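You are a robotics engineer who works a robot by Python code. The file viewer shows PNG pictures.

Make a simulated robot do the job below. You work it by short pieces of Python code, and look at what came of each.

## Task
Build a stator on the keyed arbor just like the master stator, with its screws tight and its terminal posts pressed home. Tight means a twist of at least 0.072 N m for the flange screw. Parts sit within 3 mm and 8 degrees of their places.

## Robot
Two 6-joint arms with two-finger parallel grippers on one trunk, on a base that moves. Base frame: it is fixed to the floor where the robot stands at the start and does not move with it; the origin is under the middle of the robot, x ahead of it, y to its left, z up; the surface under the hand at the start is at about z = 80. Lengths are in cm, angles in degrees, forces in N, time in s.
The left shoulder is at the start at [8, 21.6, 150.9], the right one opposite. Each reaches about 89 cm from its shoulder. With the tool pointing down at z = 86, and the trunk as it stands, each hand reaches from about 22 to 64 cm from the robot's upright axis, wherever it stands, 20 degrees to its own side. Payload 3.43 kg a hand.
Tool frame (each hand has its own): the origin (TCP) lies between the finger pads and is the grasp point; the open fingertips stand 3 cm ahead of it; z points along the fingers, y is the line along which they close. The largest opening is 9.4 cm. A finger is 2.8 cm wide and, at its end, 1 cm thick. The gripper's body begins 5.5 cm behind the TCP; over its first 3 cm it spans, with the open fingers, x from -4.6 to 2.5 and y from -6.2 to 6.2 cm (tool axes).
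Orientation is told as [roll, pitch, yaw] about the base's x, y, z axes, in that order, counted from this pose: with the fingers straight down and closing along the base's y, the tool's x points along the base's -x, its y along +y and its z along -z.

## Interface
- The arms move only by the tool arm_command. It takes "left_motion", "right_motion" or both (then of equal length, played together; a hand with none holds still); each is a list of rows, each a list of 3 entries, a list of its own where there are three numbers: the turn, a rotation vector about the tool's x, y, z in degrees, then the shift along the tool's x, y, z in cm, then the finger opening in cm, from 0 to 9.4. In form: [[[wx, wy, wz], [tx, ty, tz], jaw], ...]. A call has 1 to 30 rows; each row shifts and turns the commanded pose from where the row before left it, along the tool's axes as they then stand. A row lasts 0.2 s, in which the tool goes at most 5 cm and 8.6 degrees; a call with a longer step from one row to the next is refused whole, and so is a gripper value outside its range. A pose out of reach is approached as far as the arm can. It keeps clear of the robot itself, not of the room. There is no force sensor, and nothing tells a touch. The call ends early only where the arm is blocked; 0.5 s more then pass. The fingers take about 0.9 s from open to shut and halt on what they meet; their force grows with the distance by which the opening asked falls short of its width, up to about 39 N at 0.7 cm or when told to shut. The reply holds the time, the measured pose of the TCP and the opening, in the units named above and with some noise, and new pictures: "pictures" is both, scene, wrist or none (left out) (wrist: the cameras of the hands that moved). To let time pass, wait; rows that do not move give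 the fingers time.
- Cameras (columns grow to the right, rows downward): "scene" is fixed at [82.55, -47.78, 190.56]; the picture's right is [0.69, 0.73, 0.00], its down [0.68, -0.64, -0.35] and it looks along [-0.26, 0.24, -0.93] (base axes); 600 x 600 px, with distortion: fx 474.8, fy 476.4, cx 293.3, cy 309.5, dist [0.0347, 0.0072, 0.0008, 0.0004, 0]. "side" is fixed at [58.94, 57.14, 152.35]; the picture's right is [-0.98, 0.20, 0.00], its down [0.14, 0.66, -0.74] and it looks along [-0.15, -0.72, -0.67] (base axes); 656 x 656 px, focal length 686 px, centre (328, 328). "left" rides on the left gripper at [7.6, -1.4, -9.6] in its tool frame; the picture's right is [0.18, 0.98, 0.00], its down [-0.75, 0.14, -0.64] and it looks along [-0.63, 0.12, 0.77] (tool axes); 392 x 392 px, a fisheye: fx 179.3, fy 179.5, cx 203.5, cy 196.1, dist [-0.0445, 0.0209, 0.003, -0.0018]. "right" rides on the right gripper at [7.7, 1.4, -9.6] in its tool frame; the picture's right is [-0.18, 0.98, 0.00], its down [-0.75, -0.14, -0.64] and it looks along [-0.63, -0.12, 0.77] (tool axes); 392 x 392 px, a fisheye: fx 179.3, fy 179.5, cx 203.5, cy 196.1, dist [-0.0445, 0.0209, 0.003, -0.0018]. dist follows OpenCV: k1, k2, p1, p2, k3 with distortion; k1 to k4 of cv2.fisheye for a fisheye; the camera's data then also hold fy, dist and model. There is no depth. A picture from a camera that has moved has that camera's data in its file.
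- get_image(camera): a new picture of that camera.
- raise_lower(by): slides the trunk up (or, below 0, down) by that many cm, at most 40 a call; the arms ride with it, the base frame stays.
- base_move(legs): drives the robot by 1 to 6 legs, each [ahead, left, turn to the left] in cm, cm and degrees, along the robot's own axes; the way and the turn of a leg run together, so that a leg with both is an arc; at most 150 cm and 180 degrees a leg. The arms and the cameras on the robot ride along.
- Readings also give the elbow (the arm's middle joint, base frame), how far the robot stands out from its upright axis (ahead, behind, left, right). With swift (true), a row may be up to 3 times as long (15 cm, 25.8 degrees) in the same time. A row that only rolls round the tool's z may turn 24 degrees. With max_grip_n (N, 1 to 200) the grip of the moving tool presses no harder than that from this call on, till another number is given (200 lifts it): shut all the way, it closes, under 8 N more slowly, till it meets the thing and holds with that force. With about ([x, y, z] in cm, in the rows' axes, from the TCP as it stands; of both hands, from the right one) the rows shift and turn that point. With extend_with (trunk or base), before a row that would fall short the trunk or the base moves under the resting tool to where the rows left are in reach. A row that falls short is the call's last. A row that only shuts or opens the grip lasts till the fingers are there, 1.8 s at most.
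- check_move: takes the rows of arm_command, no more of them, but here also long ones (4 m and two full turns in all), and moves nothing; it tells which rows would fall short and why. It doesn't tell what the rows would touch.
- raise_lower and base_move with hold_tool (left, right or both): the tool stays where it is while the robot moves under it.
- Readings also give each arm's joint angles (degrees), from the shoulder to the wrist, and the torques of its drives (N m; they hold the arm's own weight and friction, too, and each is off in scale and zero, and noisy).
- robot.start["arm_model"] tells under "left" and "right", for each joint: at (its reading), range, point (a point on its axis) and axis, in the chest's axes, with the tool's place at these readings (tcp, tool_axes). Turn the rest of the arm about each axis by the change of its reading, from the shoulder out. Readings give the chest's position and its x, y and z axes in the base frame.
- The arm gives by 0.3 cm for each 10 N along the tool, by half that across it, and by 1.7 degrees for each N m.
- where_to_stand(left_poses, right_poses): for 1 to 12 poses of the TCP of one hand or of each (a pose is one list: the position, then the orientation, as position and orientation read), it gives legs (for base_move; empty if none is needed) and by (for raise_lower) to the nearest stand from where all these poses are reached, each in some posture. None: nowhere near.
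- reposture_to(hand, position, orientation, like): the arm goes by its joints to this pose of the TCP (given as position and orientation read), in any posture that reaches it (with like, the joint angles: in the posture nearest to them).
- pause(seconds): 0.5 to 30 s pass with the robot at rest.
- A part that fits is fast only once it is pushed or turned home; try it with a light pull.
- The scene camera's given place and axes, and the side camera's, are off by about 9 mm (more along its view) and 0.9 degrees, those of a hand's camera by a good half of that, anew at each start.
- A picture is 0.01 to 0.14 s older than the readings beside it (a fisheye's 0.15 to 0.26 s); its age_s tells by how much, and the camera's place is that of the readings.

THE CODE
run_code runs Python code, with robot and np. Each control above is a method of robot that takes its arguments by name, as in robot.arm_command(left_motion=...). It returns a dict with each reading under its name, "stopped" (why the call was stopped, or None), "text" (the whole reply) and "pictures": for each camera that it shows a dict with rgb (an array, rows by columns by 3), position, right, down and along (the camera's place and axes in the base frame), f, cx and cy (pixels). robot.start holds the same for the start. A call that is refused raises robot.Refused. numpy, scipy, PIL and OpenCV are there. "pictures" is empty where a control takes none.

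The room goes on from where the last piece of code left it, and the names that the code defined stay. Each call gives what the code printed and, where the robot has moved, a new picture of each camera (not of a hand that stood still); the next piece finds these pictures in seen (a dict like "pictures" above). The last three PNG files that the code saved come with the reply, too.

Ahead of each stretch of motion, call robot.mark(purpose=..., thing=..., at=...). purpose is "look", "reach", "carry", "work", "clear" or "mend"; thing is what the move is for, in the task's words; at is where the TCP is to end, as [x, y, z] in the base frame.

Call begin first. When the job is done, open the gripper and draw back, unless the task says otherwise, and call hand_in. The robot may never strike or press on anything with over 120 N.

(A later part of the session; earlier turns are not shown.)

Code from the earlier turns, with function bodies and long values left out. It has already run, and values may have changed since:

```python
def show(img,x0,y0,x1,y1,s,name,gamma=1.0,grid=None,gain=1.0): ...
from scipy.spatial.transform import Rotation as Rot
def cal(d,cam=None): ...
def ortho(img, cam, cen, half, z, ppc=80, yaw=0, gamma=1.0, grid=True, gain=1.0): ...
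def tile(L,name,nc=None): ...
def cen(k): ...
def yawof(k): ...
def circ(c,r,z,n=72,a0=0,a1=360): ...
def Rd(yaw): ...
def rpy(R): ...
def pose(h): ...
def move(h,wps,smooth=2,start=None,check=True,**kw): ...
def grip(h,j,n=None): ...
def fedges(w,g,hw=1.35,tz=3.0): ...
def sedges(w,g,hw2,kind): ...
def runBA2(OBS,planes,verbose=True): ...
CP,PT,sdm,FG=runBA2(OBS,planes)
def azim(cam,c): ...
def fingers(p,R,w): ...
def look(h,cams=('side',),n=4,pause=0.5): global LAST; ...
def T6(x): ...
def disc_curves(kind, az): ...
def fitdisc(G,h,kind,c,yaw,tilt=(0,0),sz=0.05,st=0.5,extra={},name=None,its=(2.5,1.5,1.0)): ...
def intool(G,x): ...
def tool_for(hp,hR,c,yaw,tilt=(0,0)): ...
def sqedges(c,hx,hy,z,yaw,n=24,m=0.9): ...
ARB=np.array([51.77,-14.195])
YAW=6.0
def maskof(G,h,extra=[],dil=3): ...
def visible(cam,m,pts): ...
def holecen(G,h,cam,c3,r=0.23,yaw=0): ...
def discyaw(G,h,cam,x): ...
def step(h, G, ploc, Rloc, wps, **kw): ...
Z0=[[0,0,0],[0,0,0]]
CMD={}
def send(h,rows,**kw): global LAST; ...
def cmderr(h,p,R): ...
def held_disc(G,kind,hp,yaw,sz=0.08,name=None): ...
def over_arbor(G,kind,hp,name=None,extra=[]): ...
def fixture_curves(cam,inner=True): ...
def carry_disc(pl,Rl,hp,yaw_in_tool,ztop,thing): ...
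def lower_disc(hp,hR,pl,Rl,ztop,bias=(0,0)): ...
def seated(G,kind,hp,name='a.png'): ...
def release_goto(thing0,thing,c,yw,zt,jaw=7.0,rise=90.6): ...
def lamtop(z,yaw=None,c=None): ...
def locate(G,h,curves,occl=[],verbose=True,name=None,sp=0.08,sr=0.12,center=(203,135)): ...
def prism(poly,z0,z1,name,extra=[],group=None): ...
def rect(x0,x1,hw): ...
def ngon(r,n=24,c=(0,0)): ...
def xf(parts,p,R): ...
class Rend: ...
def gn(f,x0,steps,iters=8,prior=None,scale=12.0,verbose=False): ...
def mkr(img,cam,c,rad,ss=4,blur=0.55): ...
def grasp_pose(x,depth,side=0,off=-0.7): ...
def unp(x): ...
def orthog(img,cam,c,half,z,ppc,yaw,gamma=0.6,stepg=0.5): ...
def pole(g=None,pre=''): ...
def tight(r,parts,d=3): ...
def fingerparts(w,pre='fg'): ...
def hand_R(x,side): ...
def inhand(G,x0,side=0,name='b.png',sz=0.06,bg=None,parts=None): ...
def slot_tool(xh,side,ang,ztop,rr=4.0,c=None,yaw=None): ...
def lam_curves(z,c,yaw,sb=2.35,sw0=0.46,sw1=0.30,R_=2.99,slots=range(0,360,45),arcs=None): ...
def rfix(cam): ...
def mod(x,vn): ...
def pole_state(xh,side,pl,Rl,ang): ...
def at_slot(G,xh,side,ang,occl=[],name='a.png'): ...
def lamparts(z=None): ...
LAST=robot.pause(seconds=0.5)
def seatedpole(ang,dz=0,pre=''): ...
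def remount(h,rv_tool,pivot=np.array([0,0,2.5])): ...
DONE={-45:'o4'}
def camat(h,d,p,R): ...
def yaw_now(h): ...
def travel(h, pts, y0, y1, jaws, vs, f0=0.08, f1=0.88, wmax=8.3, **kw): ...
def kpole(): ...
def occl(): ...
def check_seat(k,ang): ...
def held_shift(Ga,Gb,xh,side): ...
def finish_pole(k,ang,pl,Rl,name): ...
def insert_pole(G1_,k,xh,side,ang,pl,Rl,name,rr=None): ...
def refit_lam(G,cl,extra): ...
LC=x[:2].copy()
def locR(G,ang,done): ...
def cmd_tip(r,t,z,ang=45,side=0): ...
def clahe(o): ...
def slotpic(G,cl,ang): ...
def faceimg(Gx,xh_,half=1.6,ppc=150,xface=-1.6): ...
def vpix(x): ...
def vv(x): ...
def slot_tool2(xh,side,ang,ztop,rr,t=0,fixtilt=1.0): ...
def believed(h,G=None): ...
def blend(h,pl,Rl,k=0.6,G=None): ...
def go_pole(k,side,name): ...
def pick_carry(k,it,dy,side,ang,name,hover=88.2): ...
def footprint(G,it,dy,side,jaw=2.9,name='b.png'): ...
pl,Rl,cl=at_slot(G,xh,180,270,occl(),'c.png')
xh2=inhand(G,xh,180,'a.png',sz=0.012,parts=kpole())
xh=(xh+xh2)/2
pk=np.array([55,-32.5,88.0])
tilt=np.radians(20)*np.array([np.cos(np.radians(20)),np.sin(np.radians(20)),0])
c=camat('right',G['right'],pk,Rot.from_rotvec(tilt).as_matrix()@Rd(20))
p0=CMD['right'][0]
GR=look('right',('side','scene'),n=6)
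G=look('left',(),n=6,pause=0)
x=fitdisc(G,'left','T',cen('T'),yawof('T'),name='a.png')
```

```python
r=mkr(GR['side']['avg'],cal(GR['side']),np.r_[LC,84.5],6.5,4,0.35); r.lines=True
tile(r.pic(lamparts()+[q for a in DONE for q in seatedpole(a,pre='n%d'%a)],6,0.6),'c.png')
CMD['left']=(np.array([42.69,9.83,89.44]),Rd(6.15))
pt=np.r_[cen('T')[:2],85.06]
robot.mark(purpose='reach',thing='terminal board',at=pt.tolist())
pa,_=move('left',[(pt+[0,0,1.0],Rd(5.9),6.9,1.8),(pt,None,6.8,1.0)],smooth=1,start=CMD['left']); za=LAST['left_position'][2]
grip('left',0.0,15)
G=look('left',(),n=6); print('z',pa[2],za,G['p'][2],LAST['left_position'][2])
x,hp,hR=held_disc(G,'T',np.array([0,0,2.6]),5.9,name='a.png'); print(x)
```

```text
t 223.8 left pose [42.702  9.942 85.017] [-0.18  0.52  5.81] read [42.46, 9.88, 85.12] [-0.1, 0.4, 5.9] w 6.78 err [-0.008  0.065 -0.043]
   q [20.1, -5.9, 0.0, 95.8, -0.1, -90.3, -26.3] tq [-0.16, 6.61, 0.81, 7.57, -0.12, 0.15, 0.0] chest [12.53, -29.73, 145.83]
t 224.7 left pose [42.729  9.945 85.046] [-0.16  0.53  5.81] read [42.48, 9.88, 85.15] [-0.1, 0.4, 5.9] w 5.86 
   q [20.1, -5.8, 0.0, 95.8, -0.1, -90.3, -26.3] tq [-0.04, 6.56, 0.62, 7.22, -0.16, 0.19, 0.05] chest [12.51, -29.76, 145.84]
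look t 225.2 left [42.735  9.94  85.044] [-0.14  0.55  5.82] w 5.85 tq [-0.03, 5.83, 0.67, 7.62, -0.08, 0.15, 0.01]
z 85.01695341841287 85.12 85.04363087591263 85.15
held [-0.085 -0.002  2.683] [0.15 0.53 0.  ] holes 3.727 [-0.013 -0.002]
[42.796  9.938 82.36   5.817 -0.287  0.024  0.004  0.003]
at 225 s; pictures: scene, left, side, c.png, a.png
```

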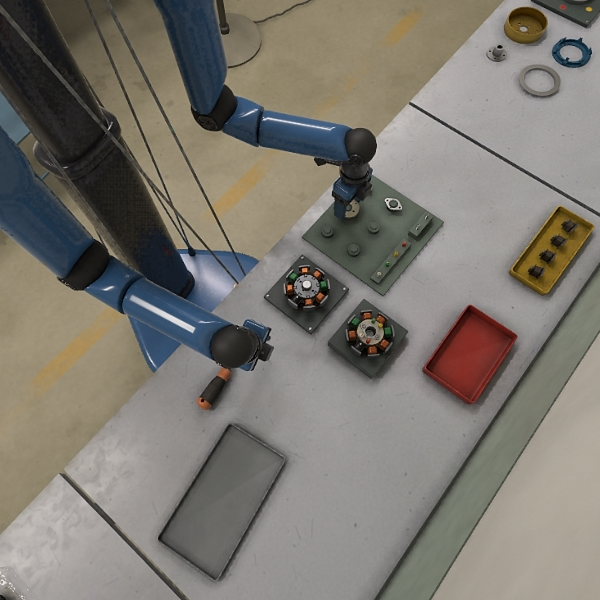

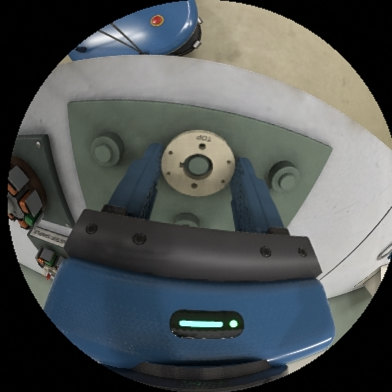

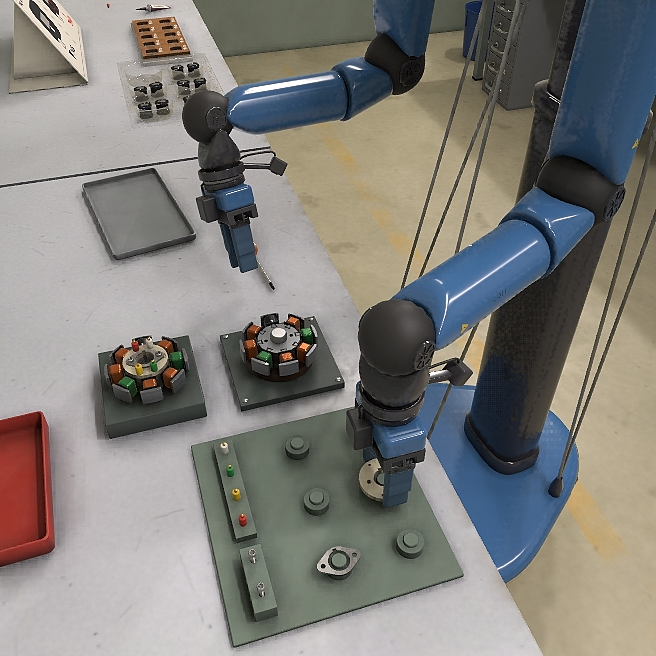

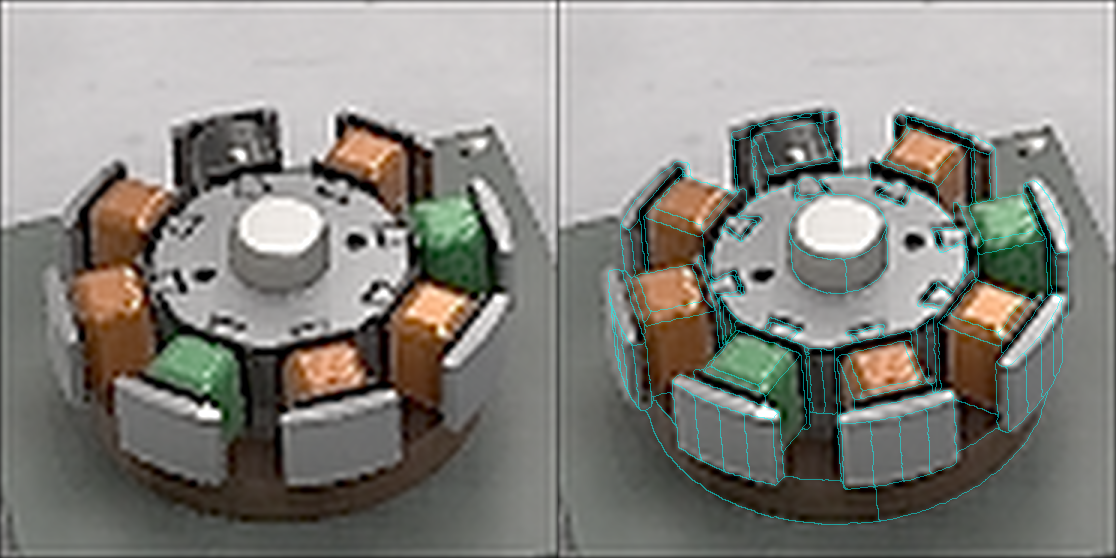

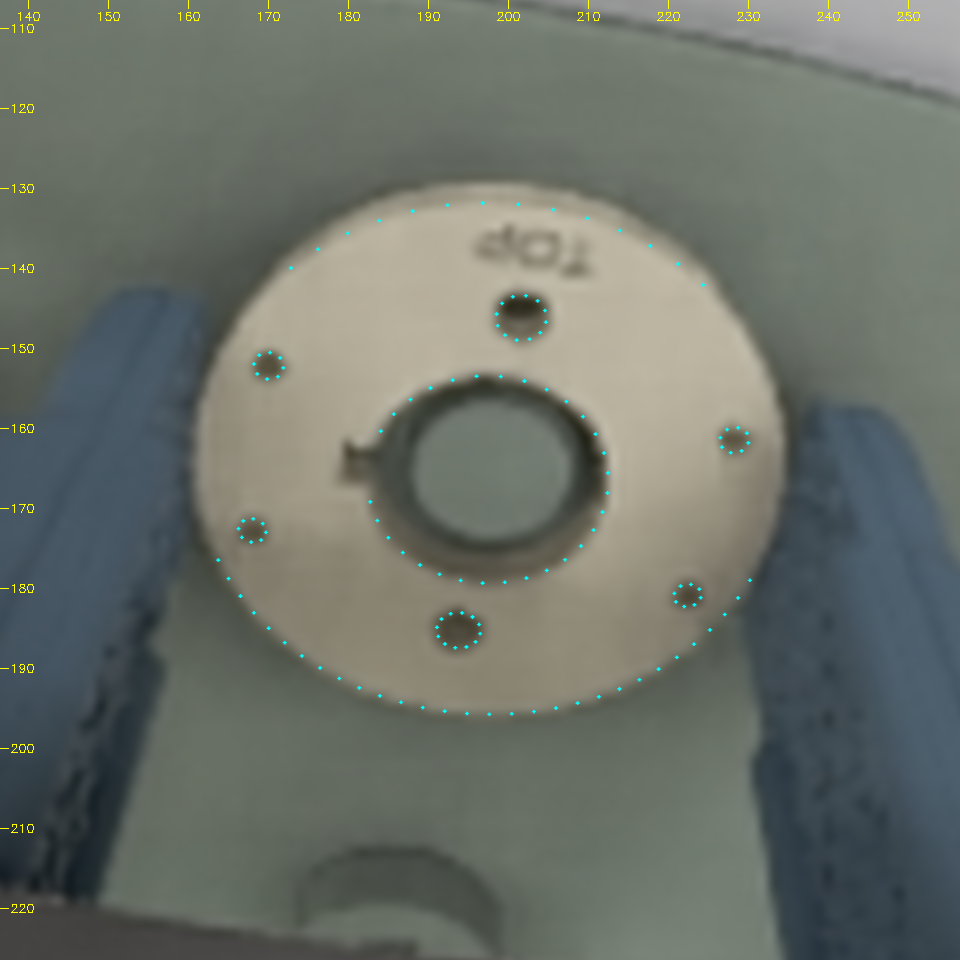

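```python
p0,R0=CMD['left']; carry_disc(p0,R0,hp,x[3]-rpy(G['R'])[2],87.3,'terminal board')
G=look('left',('side','right'),n=6)
hp,hR,pl,Rl,cl=over_arbor(G,'T',hp,'a.png',extra=occl())
show(G['right']['avg'],290,120,370,200,10,'b.png',0.6)
```

```text
t 228.4 left pose [ 51.477 -14.304  90.052] [-0.15  0.26  5.76] read [51.35, -14.25, 90.03] [-0.1, 0.1, 5.8] w 5.85 err [-0.208 -0.102  0.069]
   q [-23.5, 1.3, 0.0, 96.9, 0.1, -98.3, 17.4] tq [0.1, 8.68, 0.76, 8.24, -0.04, 0.03, 0.02] chest [12.52, -29.74, 145.83]
look t 228.9 left [ 51.484 -14.283  90.05 ] [-0.15  0.27  5.78] w 5.85 tq [0.08, 8.4, 0.64, 7.87, -0.08, 0.08, 0.03]
held [-0.099 -0.004  2.697] [0.02 0.8  0.13] holes 3.749 [-0.004  0.001]
locate [ 0.177  0.129  0.036  0.074 -0.088  0.03 ] n 50 of 50 med 0.1
   actual-cmd [-0.024  0.048  0.103] [-0.1   0.17 -0.19]
disc now [ 51.752 -14.153  87.389] off [-0.018  0.042] [-0.1  -0.62  5.68]
at 229 s; pictures: scene, left, side, a.png, b.png
```

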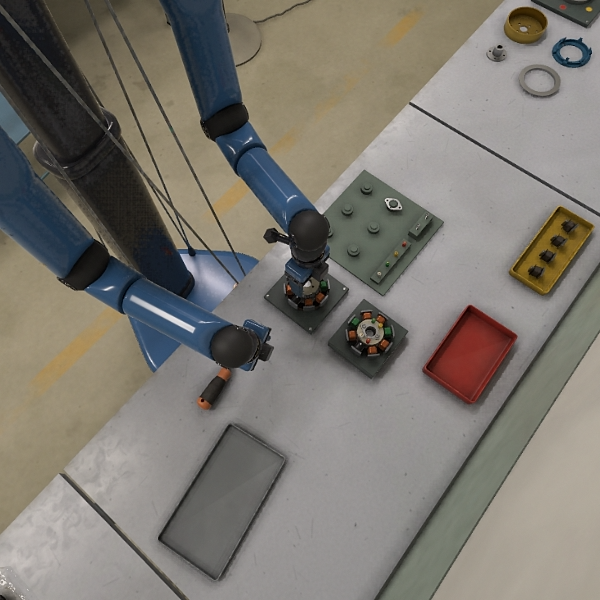

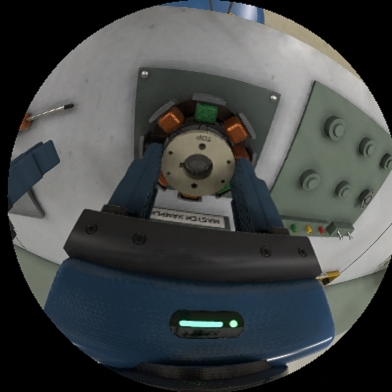

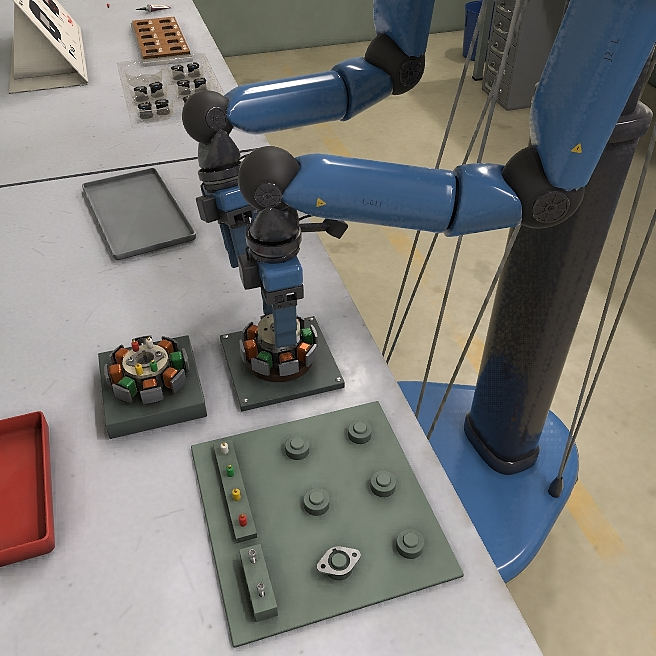

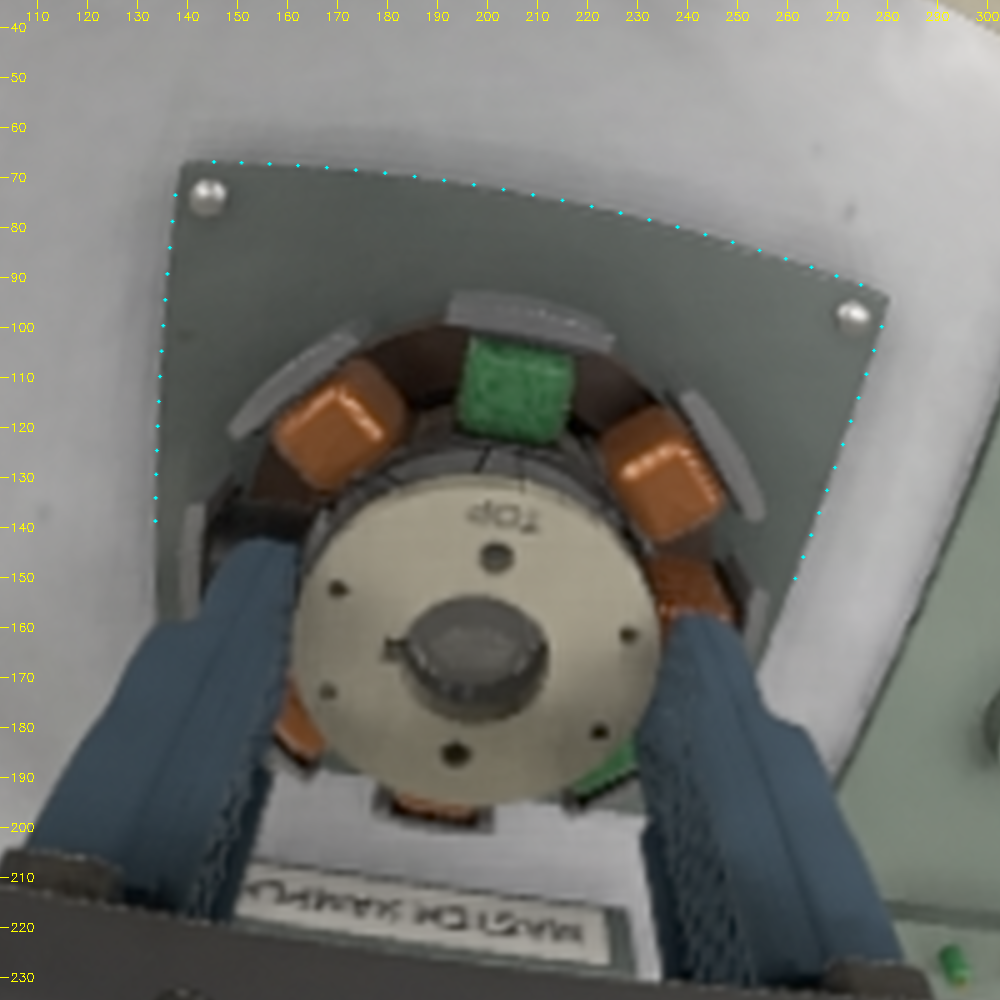

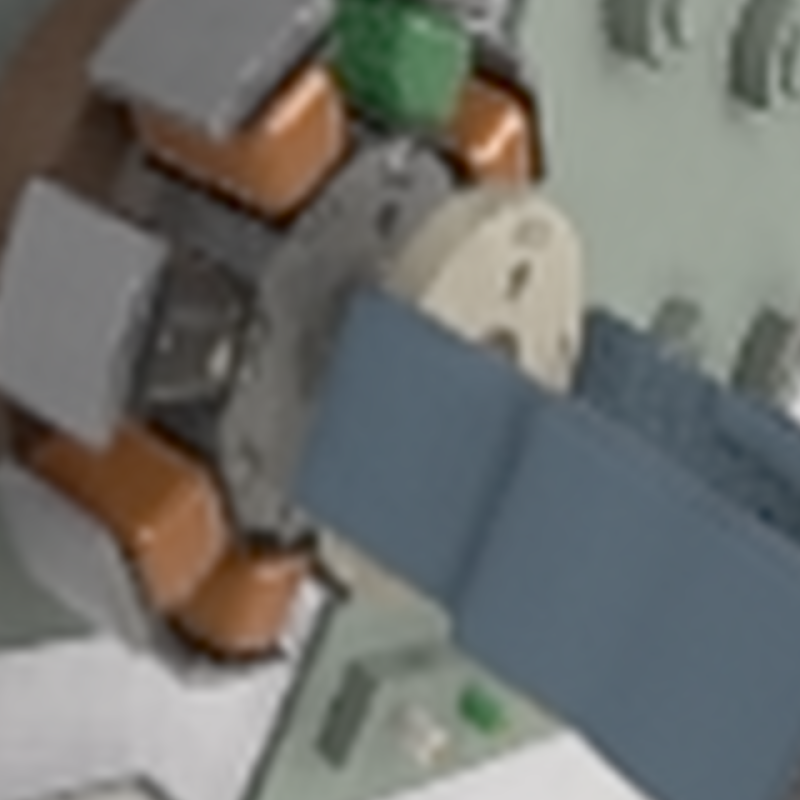

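```python
hp=np.array([-0.075,-0.003,2.66]); p0,R0=blend('left',pl,Rl,0.8)
lower_disc(hp,hR,p0,R0,85.89,bias=(0.02,0.02))
G=look('left',('side','right'),n=6)
x,hp2,hR2=held_disc(G,'T',hp,YAW)
held=np.vstack([circ(ARB,3.05,86),circ(ARB,3.05,83.0),circ(ARB,1.2,86.3)])
pl,Rl,cl=locate(G,'left',fixture_curves(cal(G['left']),False),[held]+occl()); cmderr('left',pl,Rl); print('disc',pl+Rl@hp2)
tile([ortho(G['left']['avg'],cl,ARB,4.2,85.9,100,YAW,0.7)],'a.png'); show(G['right']['avg'],290,120,370,200,10,'b.png',0.6)
```

```text
t 230.6 left pose [ 51.616 -14.171  88.573] [-0.16  0.17  6.4 ] read [51.5, -14.24, 88.5] [-0.2, 0.1, 6.4] w 5.85 err [-0.1    0.008  0.023]
   q [-23.3, 1.3, 0.0, 94.2, 0.2, -95.5, 17.7] tq [0.79, 6.84, 0.9, 7.04, -0.49, -0.3, 0.03] chest [12.39, -29.72, 145.84]
look t 231.1 left [ 51.617 -14.174  88.563] [-0.18  0.17  6.41] w 5.85 tq [0.73, 7.1, 0.79, 7.05, -0.56, -0.4, 0.03]
held [-0.088 -0.003  2.679] [ 0.06  0.62 -0.12] holes 3.765 [0.009 0.001]
locate [ 0.117  0.013 -0.012  0.048 -0.064 -0.111] n 50 of 50 med 0.09
   actual-cmd [0.018 0.017 0.001] [-0.12  0.06  0.17]
disc [ 51.818 -14.162  85.872]
at 231 s; pictures: scene, left, side, a.png, b.png
```

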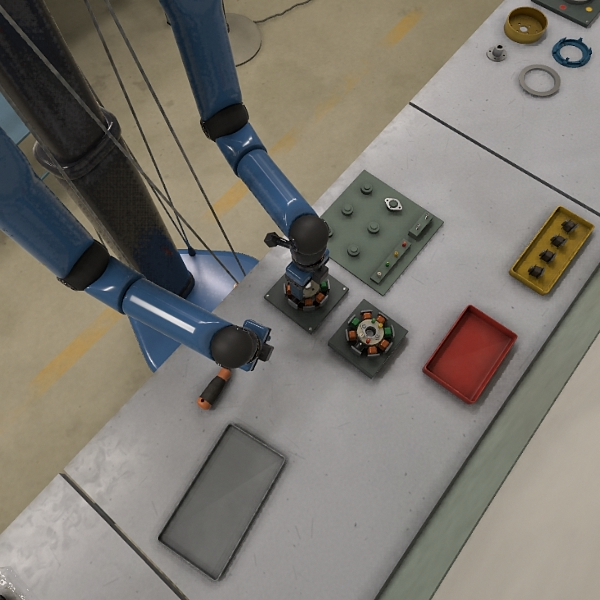

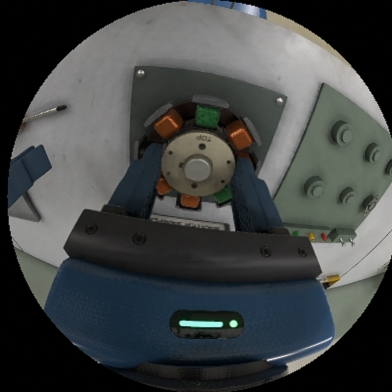

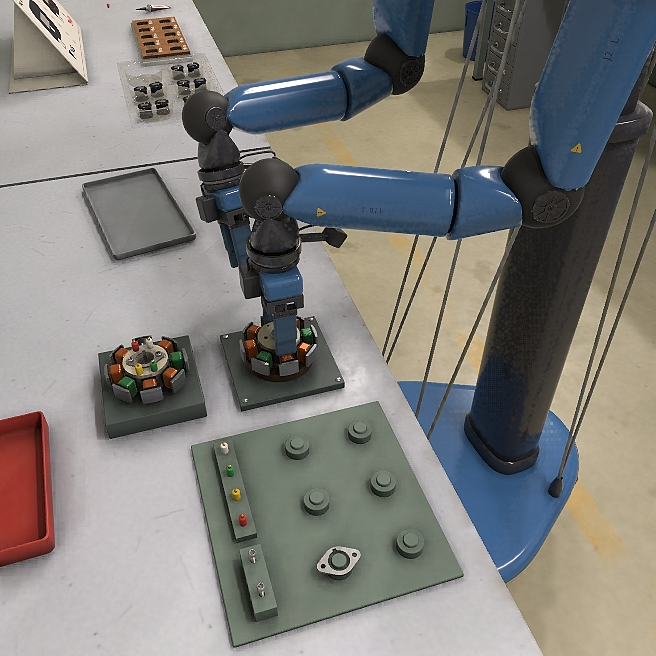

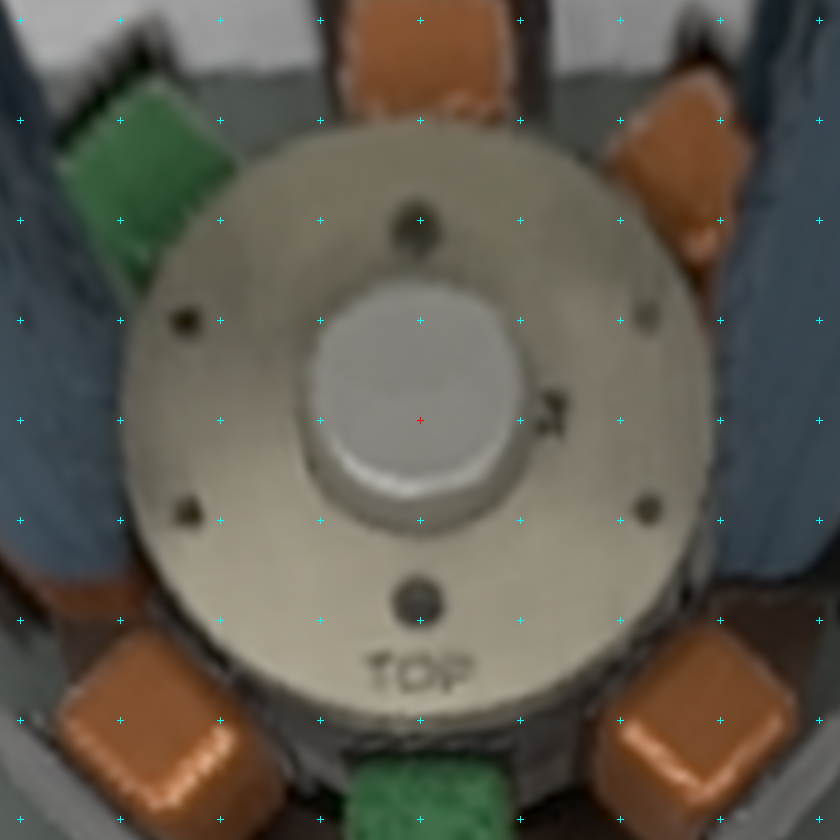

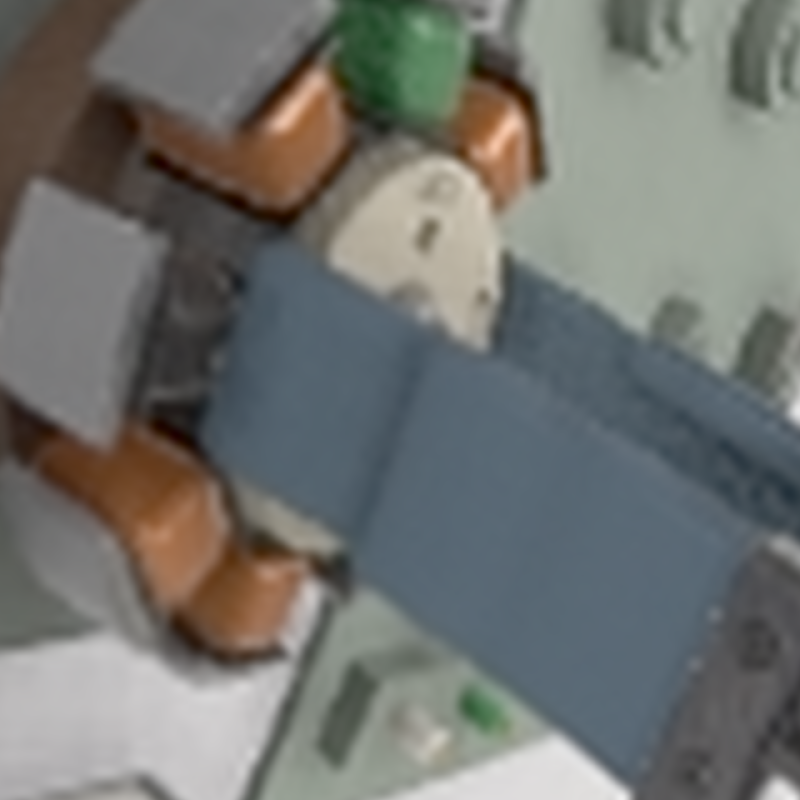

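```python
blend('left',pl,Rl,0.5)
robot.mark(purpose='clear',thing='terminal board',at=[*ARB,90.6]); send('left',[Z0+[6.8]])
cF=cen('F'); yF=yawof('F'); p0,R0=CMD['left']; d=cF[:2]-p0[:2]; d=np.r_[d/np.linalg.norm(d),0]
robot.mark(purpose='reach',thing='flange',at=[cF[0],cF[1],84.87])
move('left',[(np.r_[p0[:2],90.4],Rd(6.0),None,1.9),(np.r_[(p0+4*d)[:2],91],None,None,4.0),(np.r_[(cF-2*d)[:2],88.8],Rd(yF),5.2,4.4),([cF[0],cF[1],86.9],None,5.0,1.6)],start=(p0,R0))
G=look('left',('side','right','scene'),n=6); GF=G
x=fitdisc(G,'left','F',cF,yF,name='a.png'); print(x,cF,yF); print(discyaw(G,'left',cal(G['left']),x))
show(G['right']['avg'],290,120,370,200,10,'b.png',0.6); show(G['side']['avg'],230,300,330,395,10,'c.png',0.6)
```

```text
t 235.7 left pose [50.156 19.016 86.91 ] [0.14 0.18 9.9 ] read [50.15, 19.1, 86.95] [0.1, 0.1, 10.0] w 5.11 err [-0.075 -0.184  0.01 ]
   q [25.1, 12.3, 0.0, 77.6, -0.2, -89.9, -27.2] tq [0.22, 11.62, 0.81, 8.18, -0.18, 0.11, 0.02] chest [12.56, -29.65, 145.84]
look t 236.2 left [50.169 18.998 86.926] [0.19 0.14 9.92] w 5.11 tq [0.03, 11.18, 0.59, 7.86, -0.12, 0.05, 0.06]
[50.167 19.191 82.195  9.843  0.025 -0.081  0.     0.002] [50.231 19.2   82.177] 10.228865601873922
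(np.float64(9.953445662758737), array([50.161, 19.18 ]), np.float64(3.692631526835907))
at 236 s; pictures: scene, left, side, a.png, b.png, c.png
```

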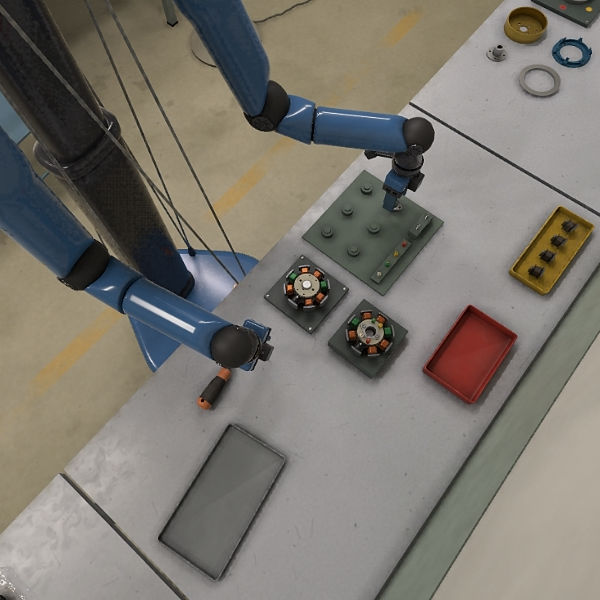

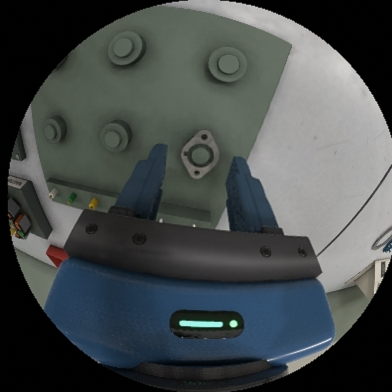

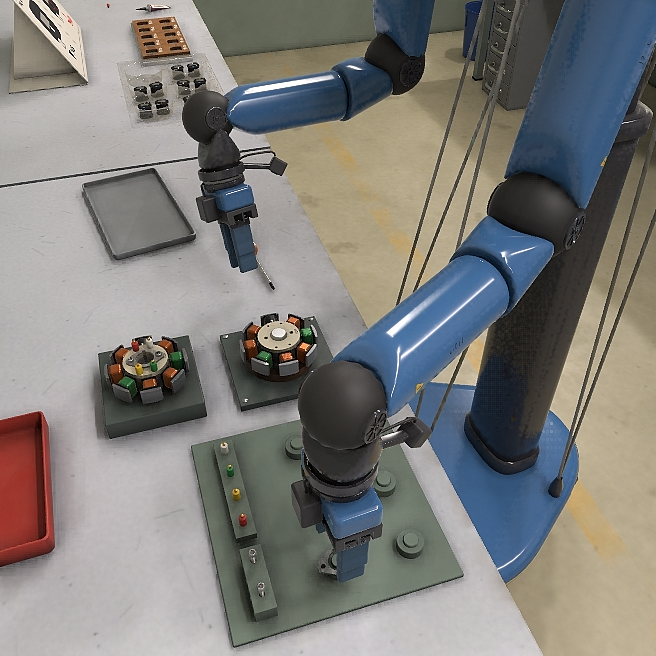

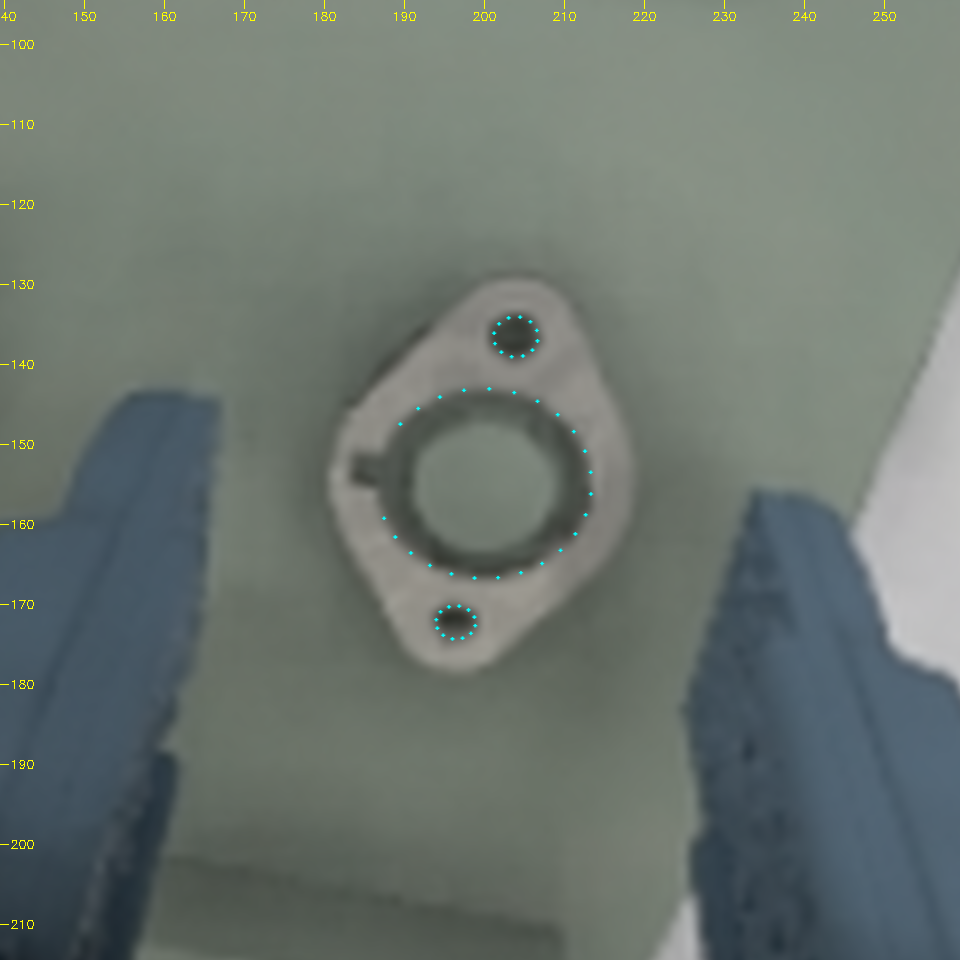

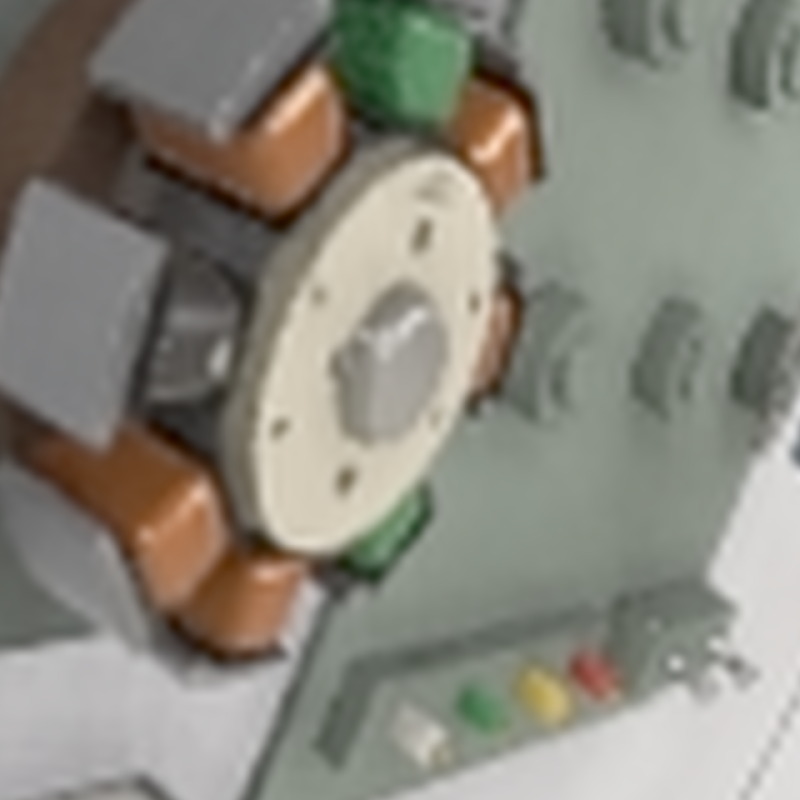

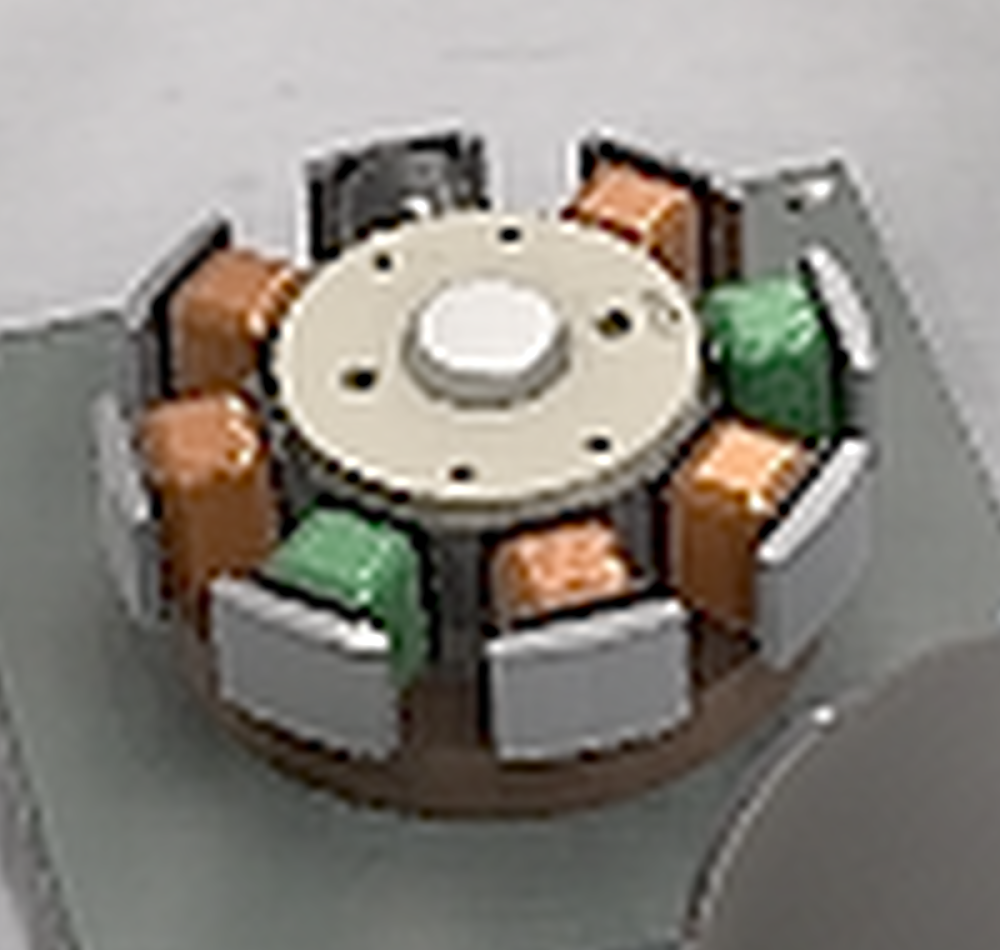

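```python
itF=G['R'].T@(np.r_[50.164,19.185,82.195]-G['p']); print(itF)
p0,R0=CMD['left']; R0=Rd(10.05); p0=np.r_[cF[:2],82.177]-R0@itF; print(p0); CMD['left']=(p0,R0)
pt=np.r_[cF[:2],84.86]
pa,_=move('left',[(pt+[0,0,0.8],Rd(10.05),4.6,1.2),(pt,None,4.4,0.9)],smooth=1,start=CMD['left']); za=LAST['left_position'][2]
grip('left',0.0,15)
G=look('left',(),n=6); print('z',pa[2],za,G['p'][2],LAST['left_position'][2])
x,hp,hR=held_disc(G,'F',np.array([0,0,2.68]),10.0,name='a.png'); print(x)
```

```text
[-0.039  0.169  4.731]
[50.223 19.027 86.908]
t 237.6 left pose [50.242 19.369 84.795] [ 0.02  0.19 10.01] read [50.1, 19.27, 84.68] [0.1, 0.2, 10.0] w 4.36 err [ 0.011  0.169 -0.065]
   q [25.2, 13.2, 0.0, 72.6, -0.2, -85.9, -27.2] tq [-0.11, 11.98, 0.89, 7.99, -0.1, 0.04, 0.03] chest [12.56, -29.66, 145.84]
t 238.6 left pose [50.277 19.239 84.93 ] [0.02 0.3  9.95] read [50.21, 19.27, 84.77] [0.1, 0.4, 9.9] w 3.34 
   q [25.2, 13.3, 0.0, 72.6, -0.2, -86.1, -27.2] tq [0.13, 12.03, 0.84, 7.86, -0.12, 0.04, 0.03] chest [12.56, -29.66, 145.84]
look t 239.1 left [50.278 19.24  84.932] [0.03 0.29 9.94] w 3.34 tq [0.02, 12.07, 0.72, 7.77, -0.13, 0.08, 0.04]
z 84.79495956712657 84.68 84.93172354530802 84.77
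held [ 0.093 -0.011  2.645] [ 0.34  0.05 -0.06] holes 3.671 [-0.005 -0.004]
[50.174 19.212 82.287 10.006 -0.31   0.241  0.     0.003]
at 239 s; pictures: scene, left, side, a.png
```

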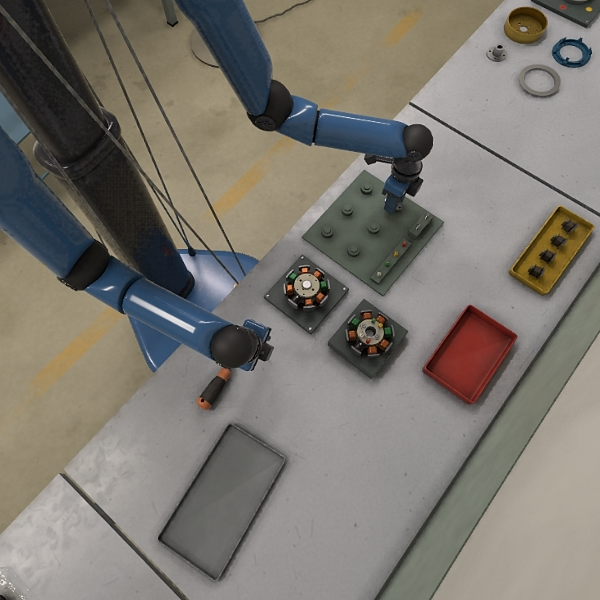

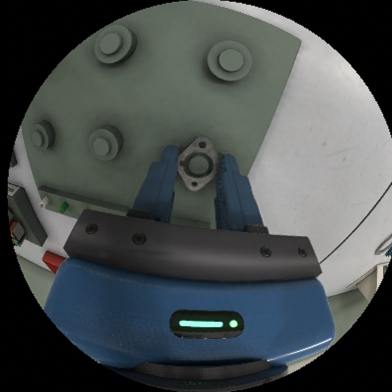

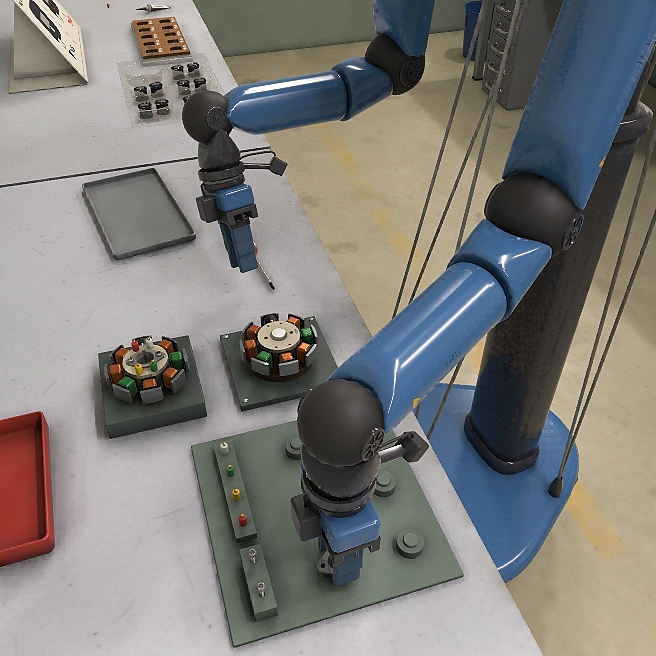

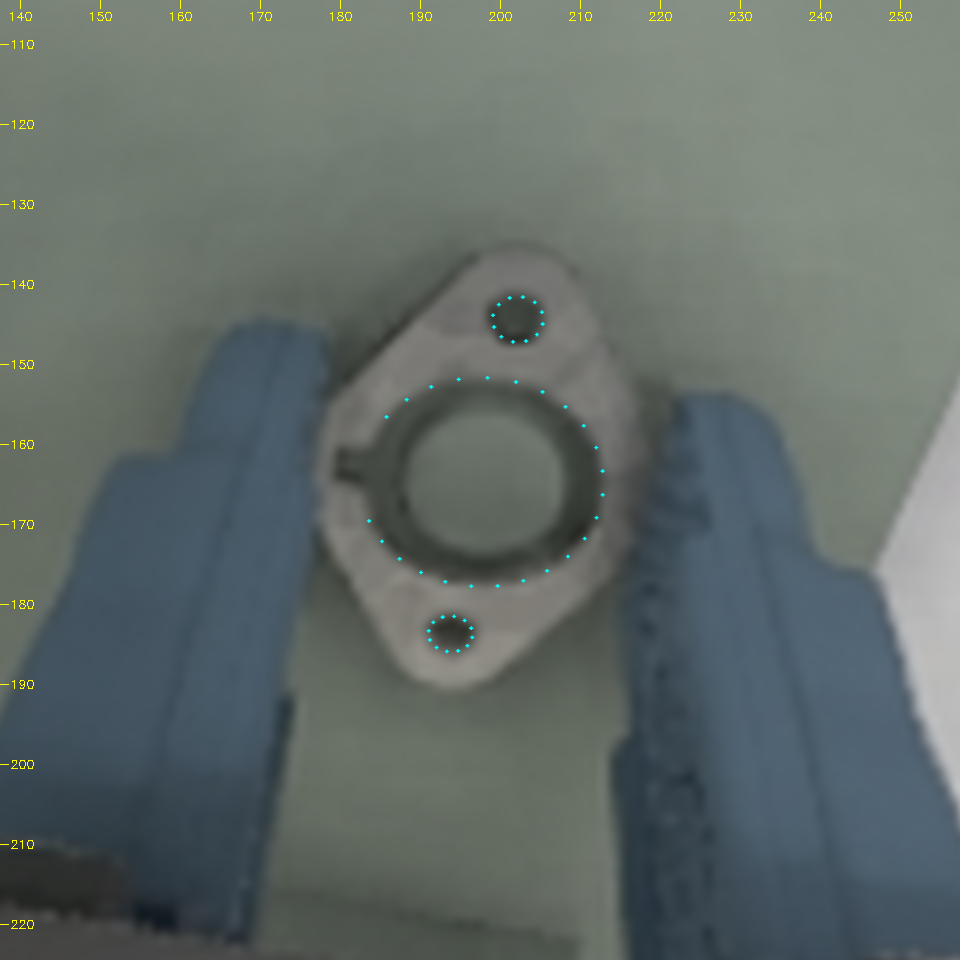

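```python
p0,R0=CMD['left']; carry_disc(p0,R0,hp,x[3]-rpy(G['R'])[2],87.0,'flange')
G=look('left',('side','right'),n=6)
hp1=hp; hp,hR,pl,Rl,cl=over_arbor(G,'F',hp,'a.png',extra=occl())
show(G['right']['avg'],290,120,370,200,10,'b.png',0.6)
```

```text
t 243.4 left pose [ 51.81  -14.018  89.497] [0.08 0.04 6.26] read [51.79, -13.94, 89.53] [0.1, 0.0, 6.2] w 3.34 err [-0.051  0.157 -0.148]
   q [-23.2, 1.6, 0.0, 95.7, -0.1, -97.3, 17.5] tq [-0.04, 8.93, 0.9, 8.14, -0.11, 0.02, 0.02] chest [12.55, -29.67, 145.84]
look t 243.9 left [ 51.822 -14.028  89.548] [0.09 0.03 6.24] w 3.34 tq [-0.03, 9.22, 0.68, 7.73, -0.1, 0.07, 0.03]
held [ 0.13  -0.022  2.603] [ 0.26  1.1  -0.16] holes 3.749 [0.021 0.008]
locate [ 0.162  0.067  0.083  0.006 -0.     0.011] n 60 of 60 med 0.09
   actual-cmd [ 0.122  0.213 -0.014] [0.09 0.04 0.32]
disc now [ 51.855 -13.992  87.028] off [0.085 0.203] [-0.17 -1.07  6.42]
at 244 s; pictures: scene, left, side, a.png, b.png
```

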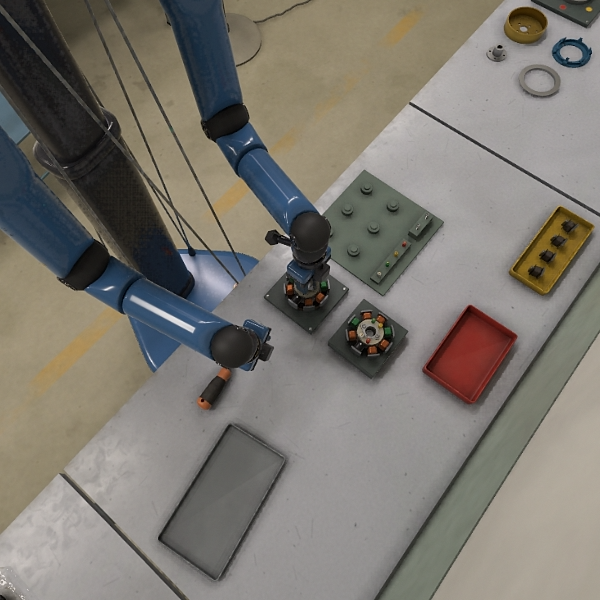

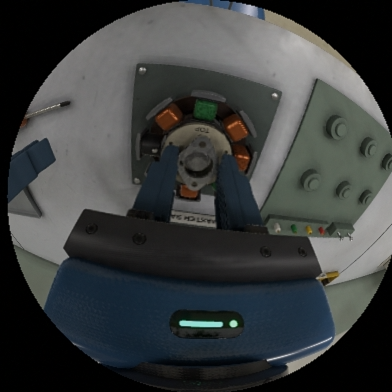

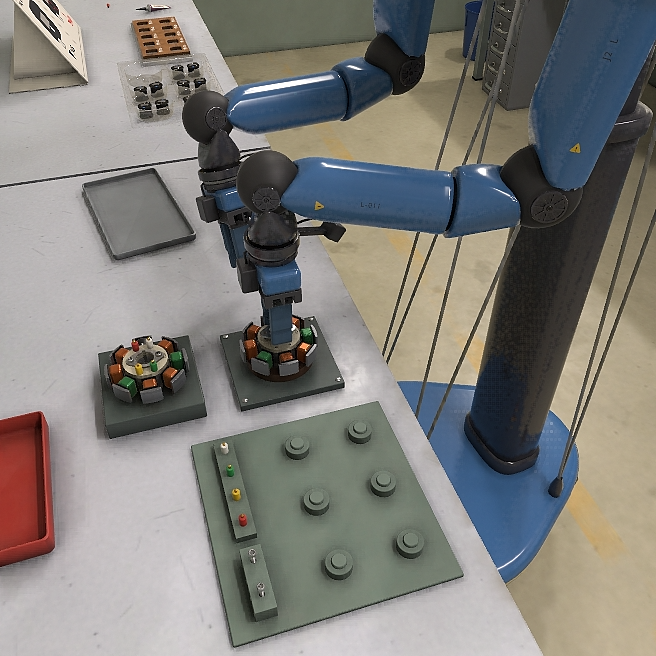

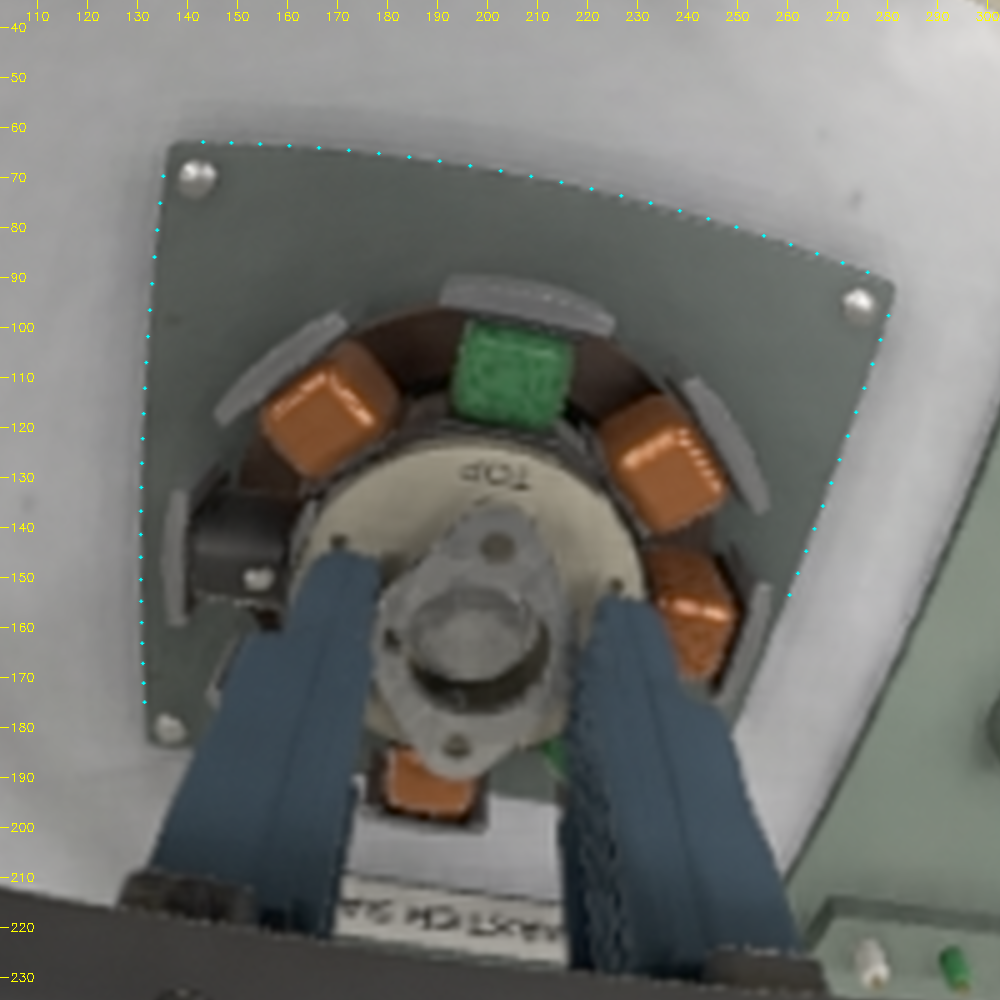

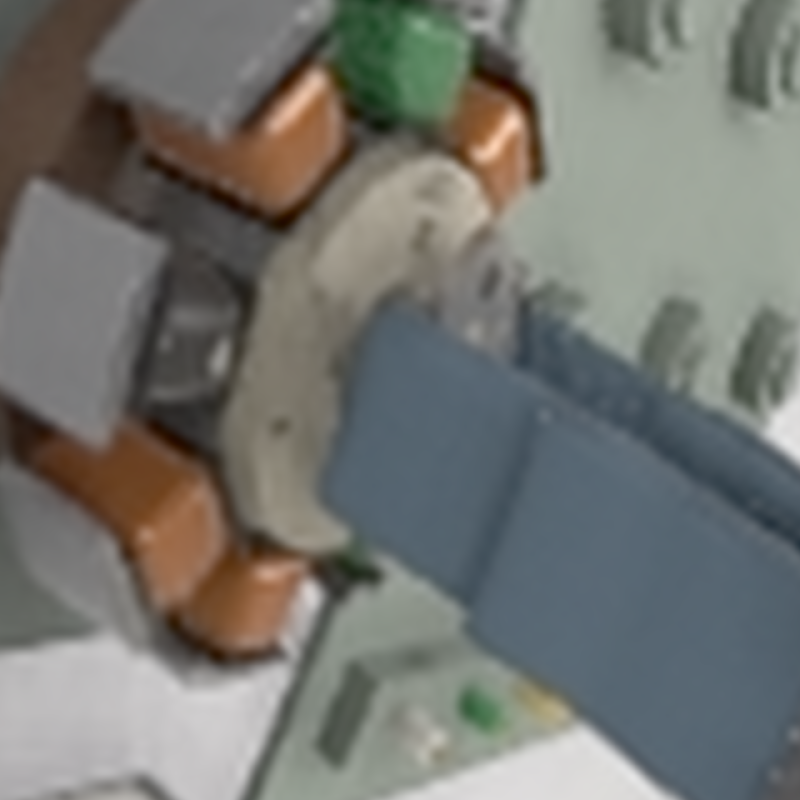

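```python
hp=(hp+hp1)/2; p0,R0=blend('left',pl,Rl,0.9)
yawF=Rot.from_matrix(R0@hR).as_euler('xyz',degrees=True)[2]; print(yawF,rpy(R0))
Rt=Rd(rpy(R0)[2]+6.15-yawF); pt=np.array([ARB[0]+.01,ARB[1]+.01,86.19])-Rt@hp
move('left',[(pt+[0,0,0.55],Rt,0,0.22),(pt+[0,0,0.5],Rt,0,0.22),(pt,Rt,0,0.25)],smooth=1,start=(p0,R0))
G=look('left',('side','right'),n=6)
x,hp2,hR2=held_disc(G,'F',hp,YAW)
held=np.vstack([circ(ARB,3.05,86),circ(ARB,3.05,83.0),circ(ARB,1.2,86.3)])
pl,Rl,cl=locate(G,'left',fixture_curves(cal(G['left']),False),[held]+occl()); cmderr('left',pl,Rl); print('disc',pl+Rl@hp2)
tile([ortho(G['left']['avg'],cl,ARB,4.2,86.15,100,YAW,0.7)],'a.png'); show(G['right']['avg'],290,120,370,200,10,'b.png',0.6)
```

```text
6.206676072351712 [0.04  0.    6.043]
t 245.2 left pose [ 51.656 -14.268  88.693] [0.1  0.07 6.24] read [51.74, -14.22, 88.83] [0.1, 0.0, 6.2] w 3.34 err [-0.234 -0.111 -0.121]
   q [-23.6, 1.6, 0.0, 94.4, -0.1, -96.0, 17.8] tq [0.02, 8.55, 0.86, 7.53, 0.08, 0.19, -0.01] chest [12.56, -29.66, 145.84]
look t 245.7 left [ 51.658 -14.271  88.685] [0.08 0.05 6.24] w 3.34 tq [-0.13, 8.44, 0.73, 8.12, 0.03, 0.05, 0.06]
held [ 0.06  -0.017  2.657] [ 0.28 -1.54 -0.01] holes 3.693 [-0.045 -0.004]
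locate [ 0.258  0.12   0.192  0.001 -0.019 -0.001] n 58 of 58 med 0.1
   actual-cmd [0.027 0.006 0.062] [0.08 0.04 0.25]
disc [ 51.857 -14.171  86.219]
at 246 s; pictures: scene, left, side, a.png, b.png
```

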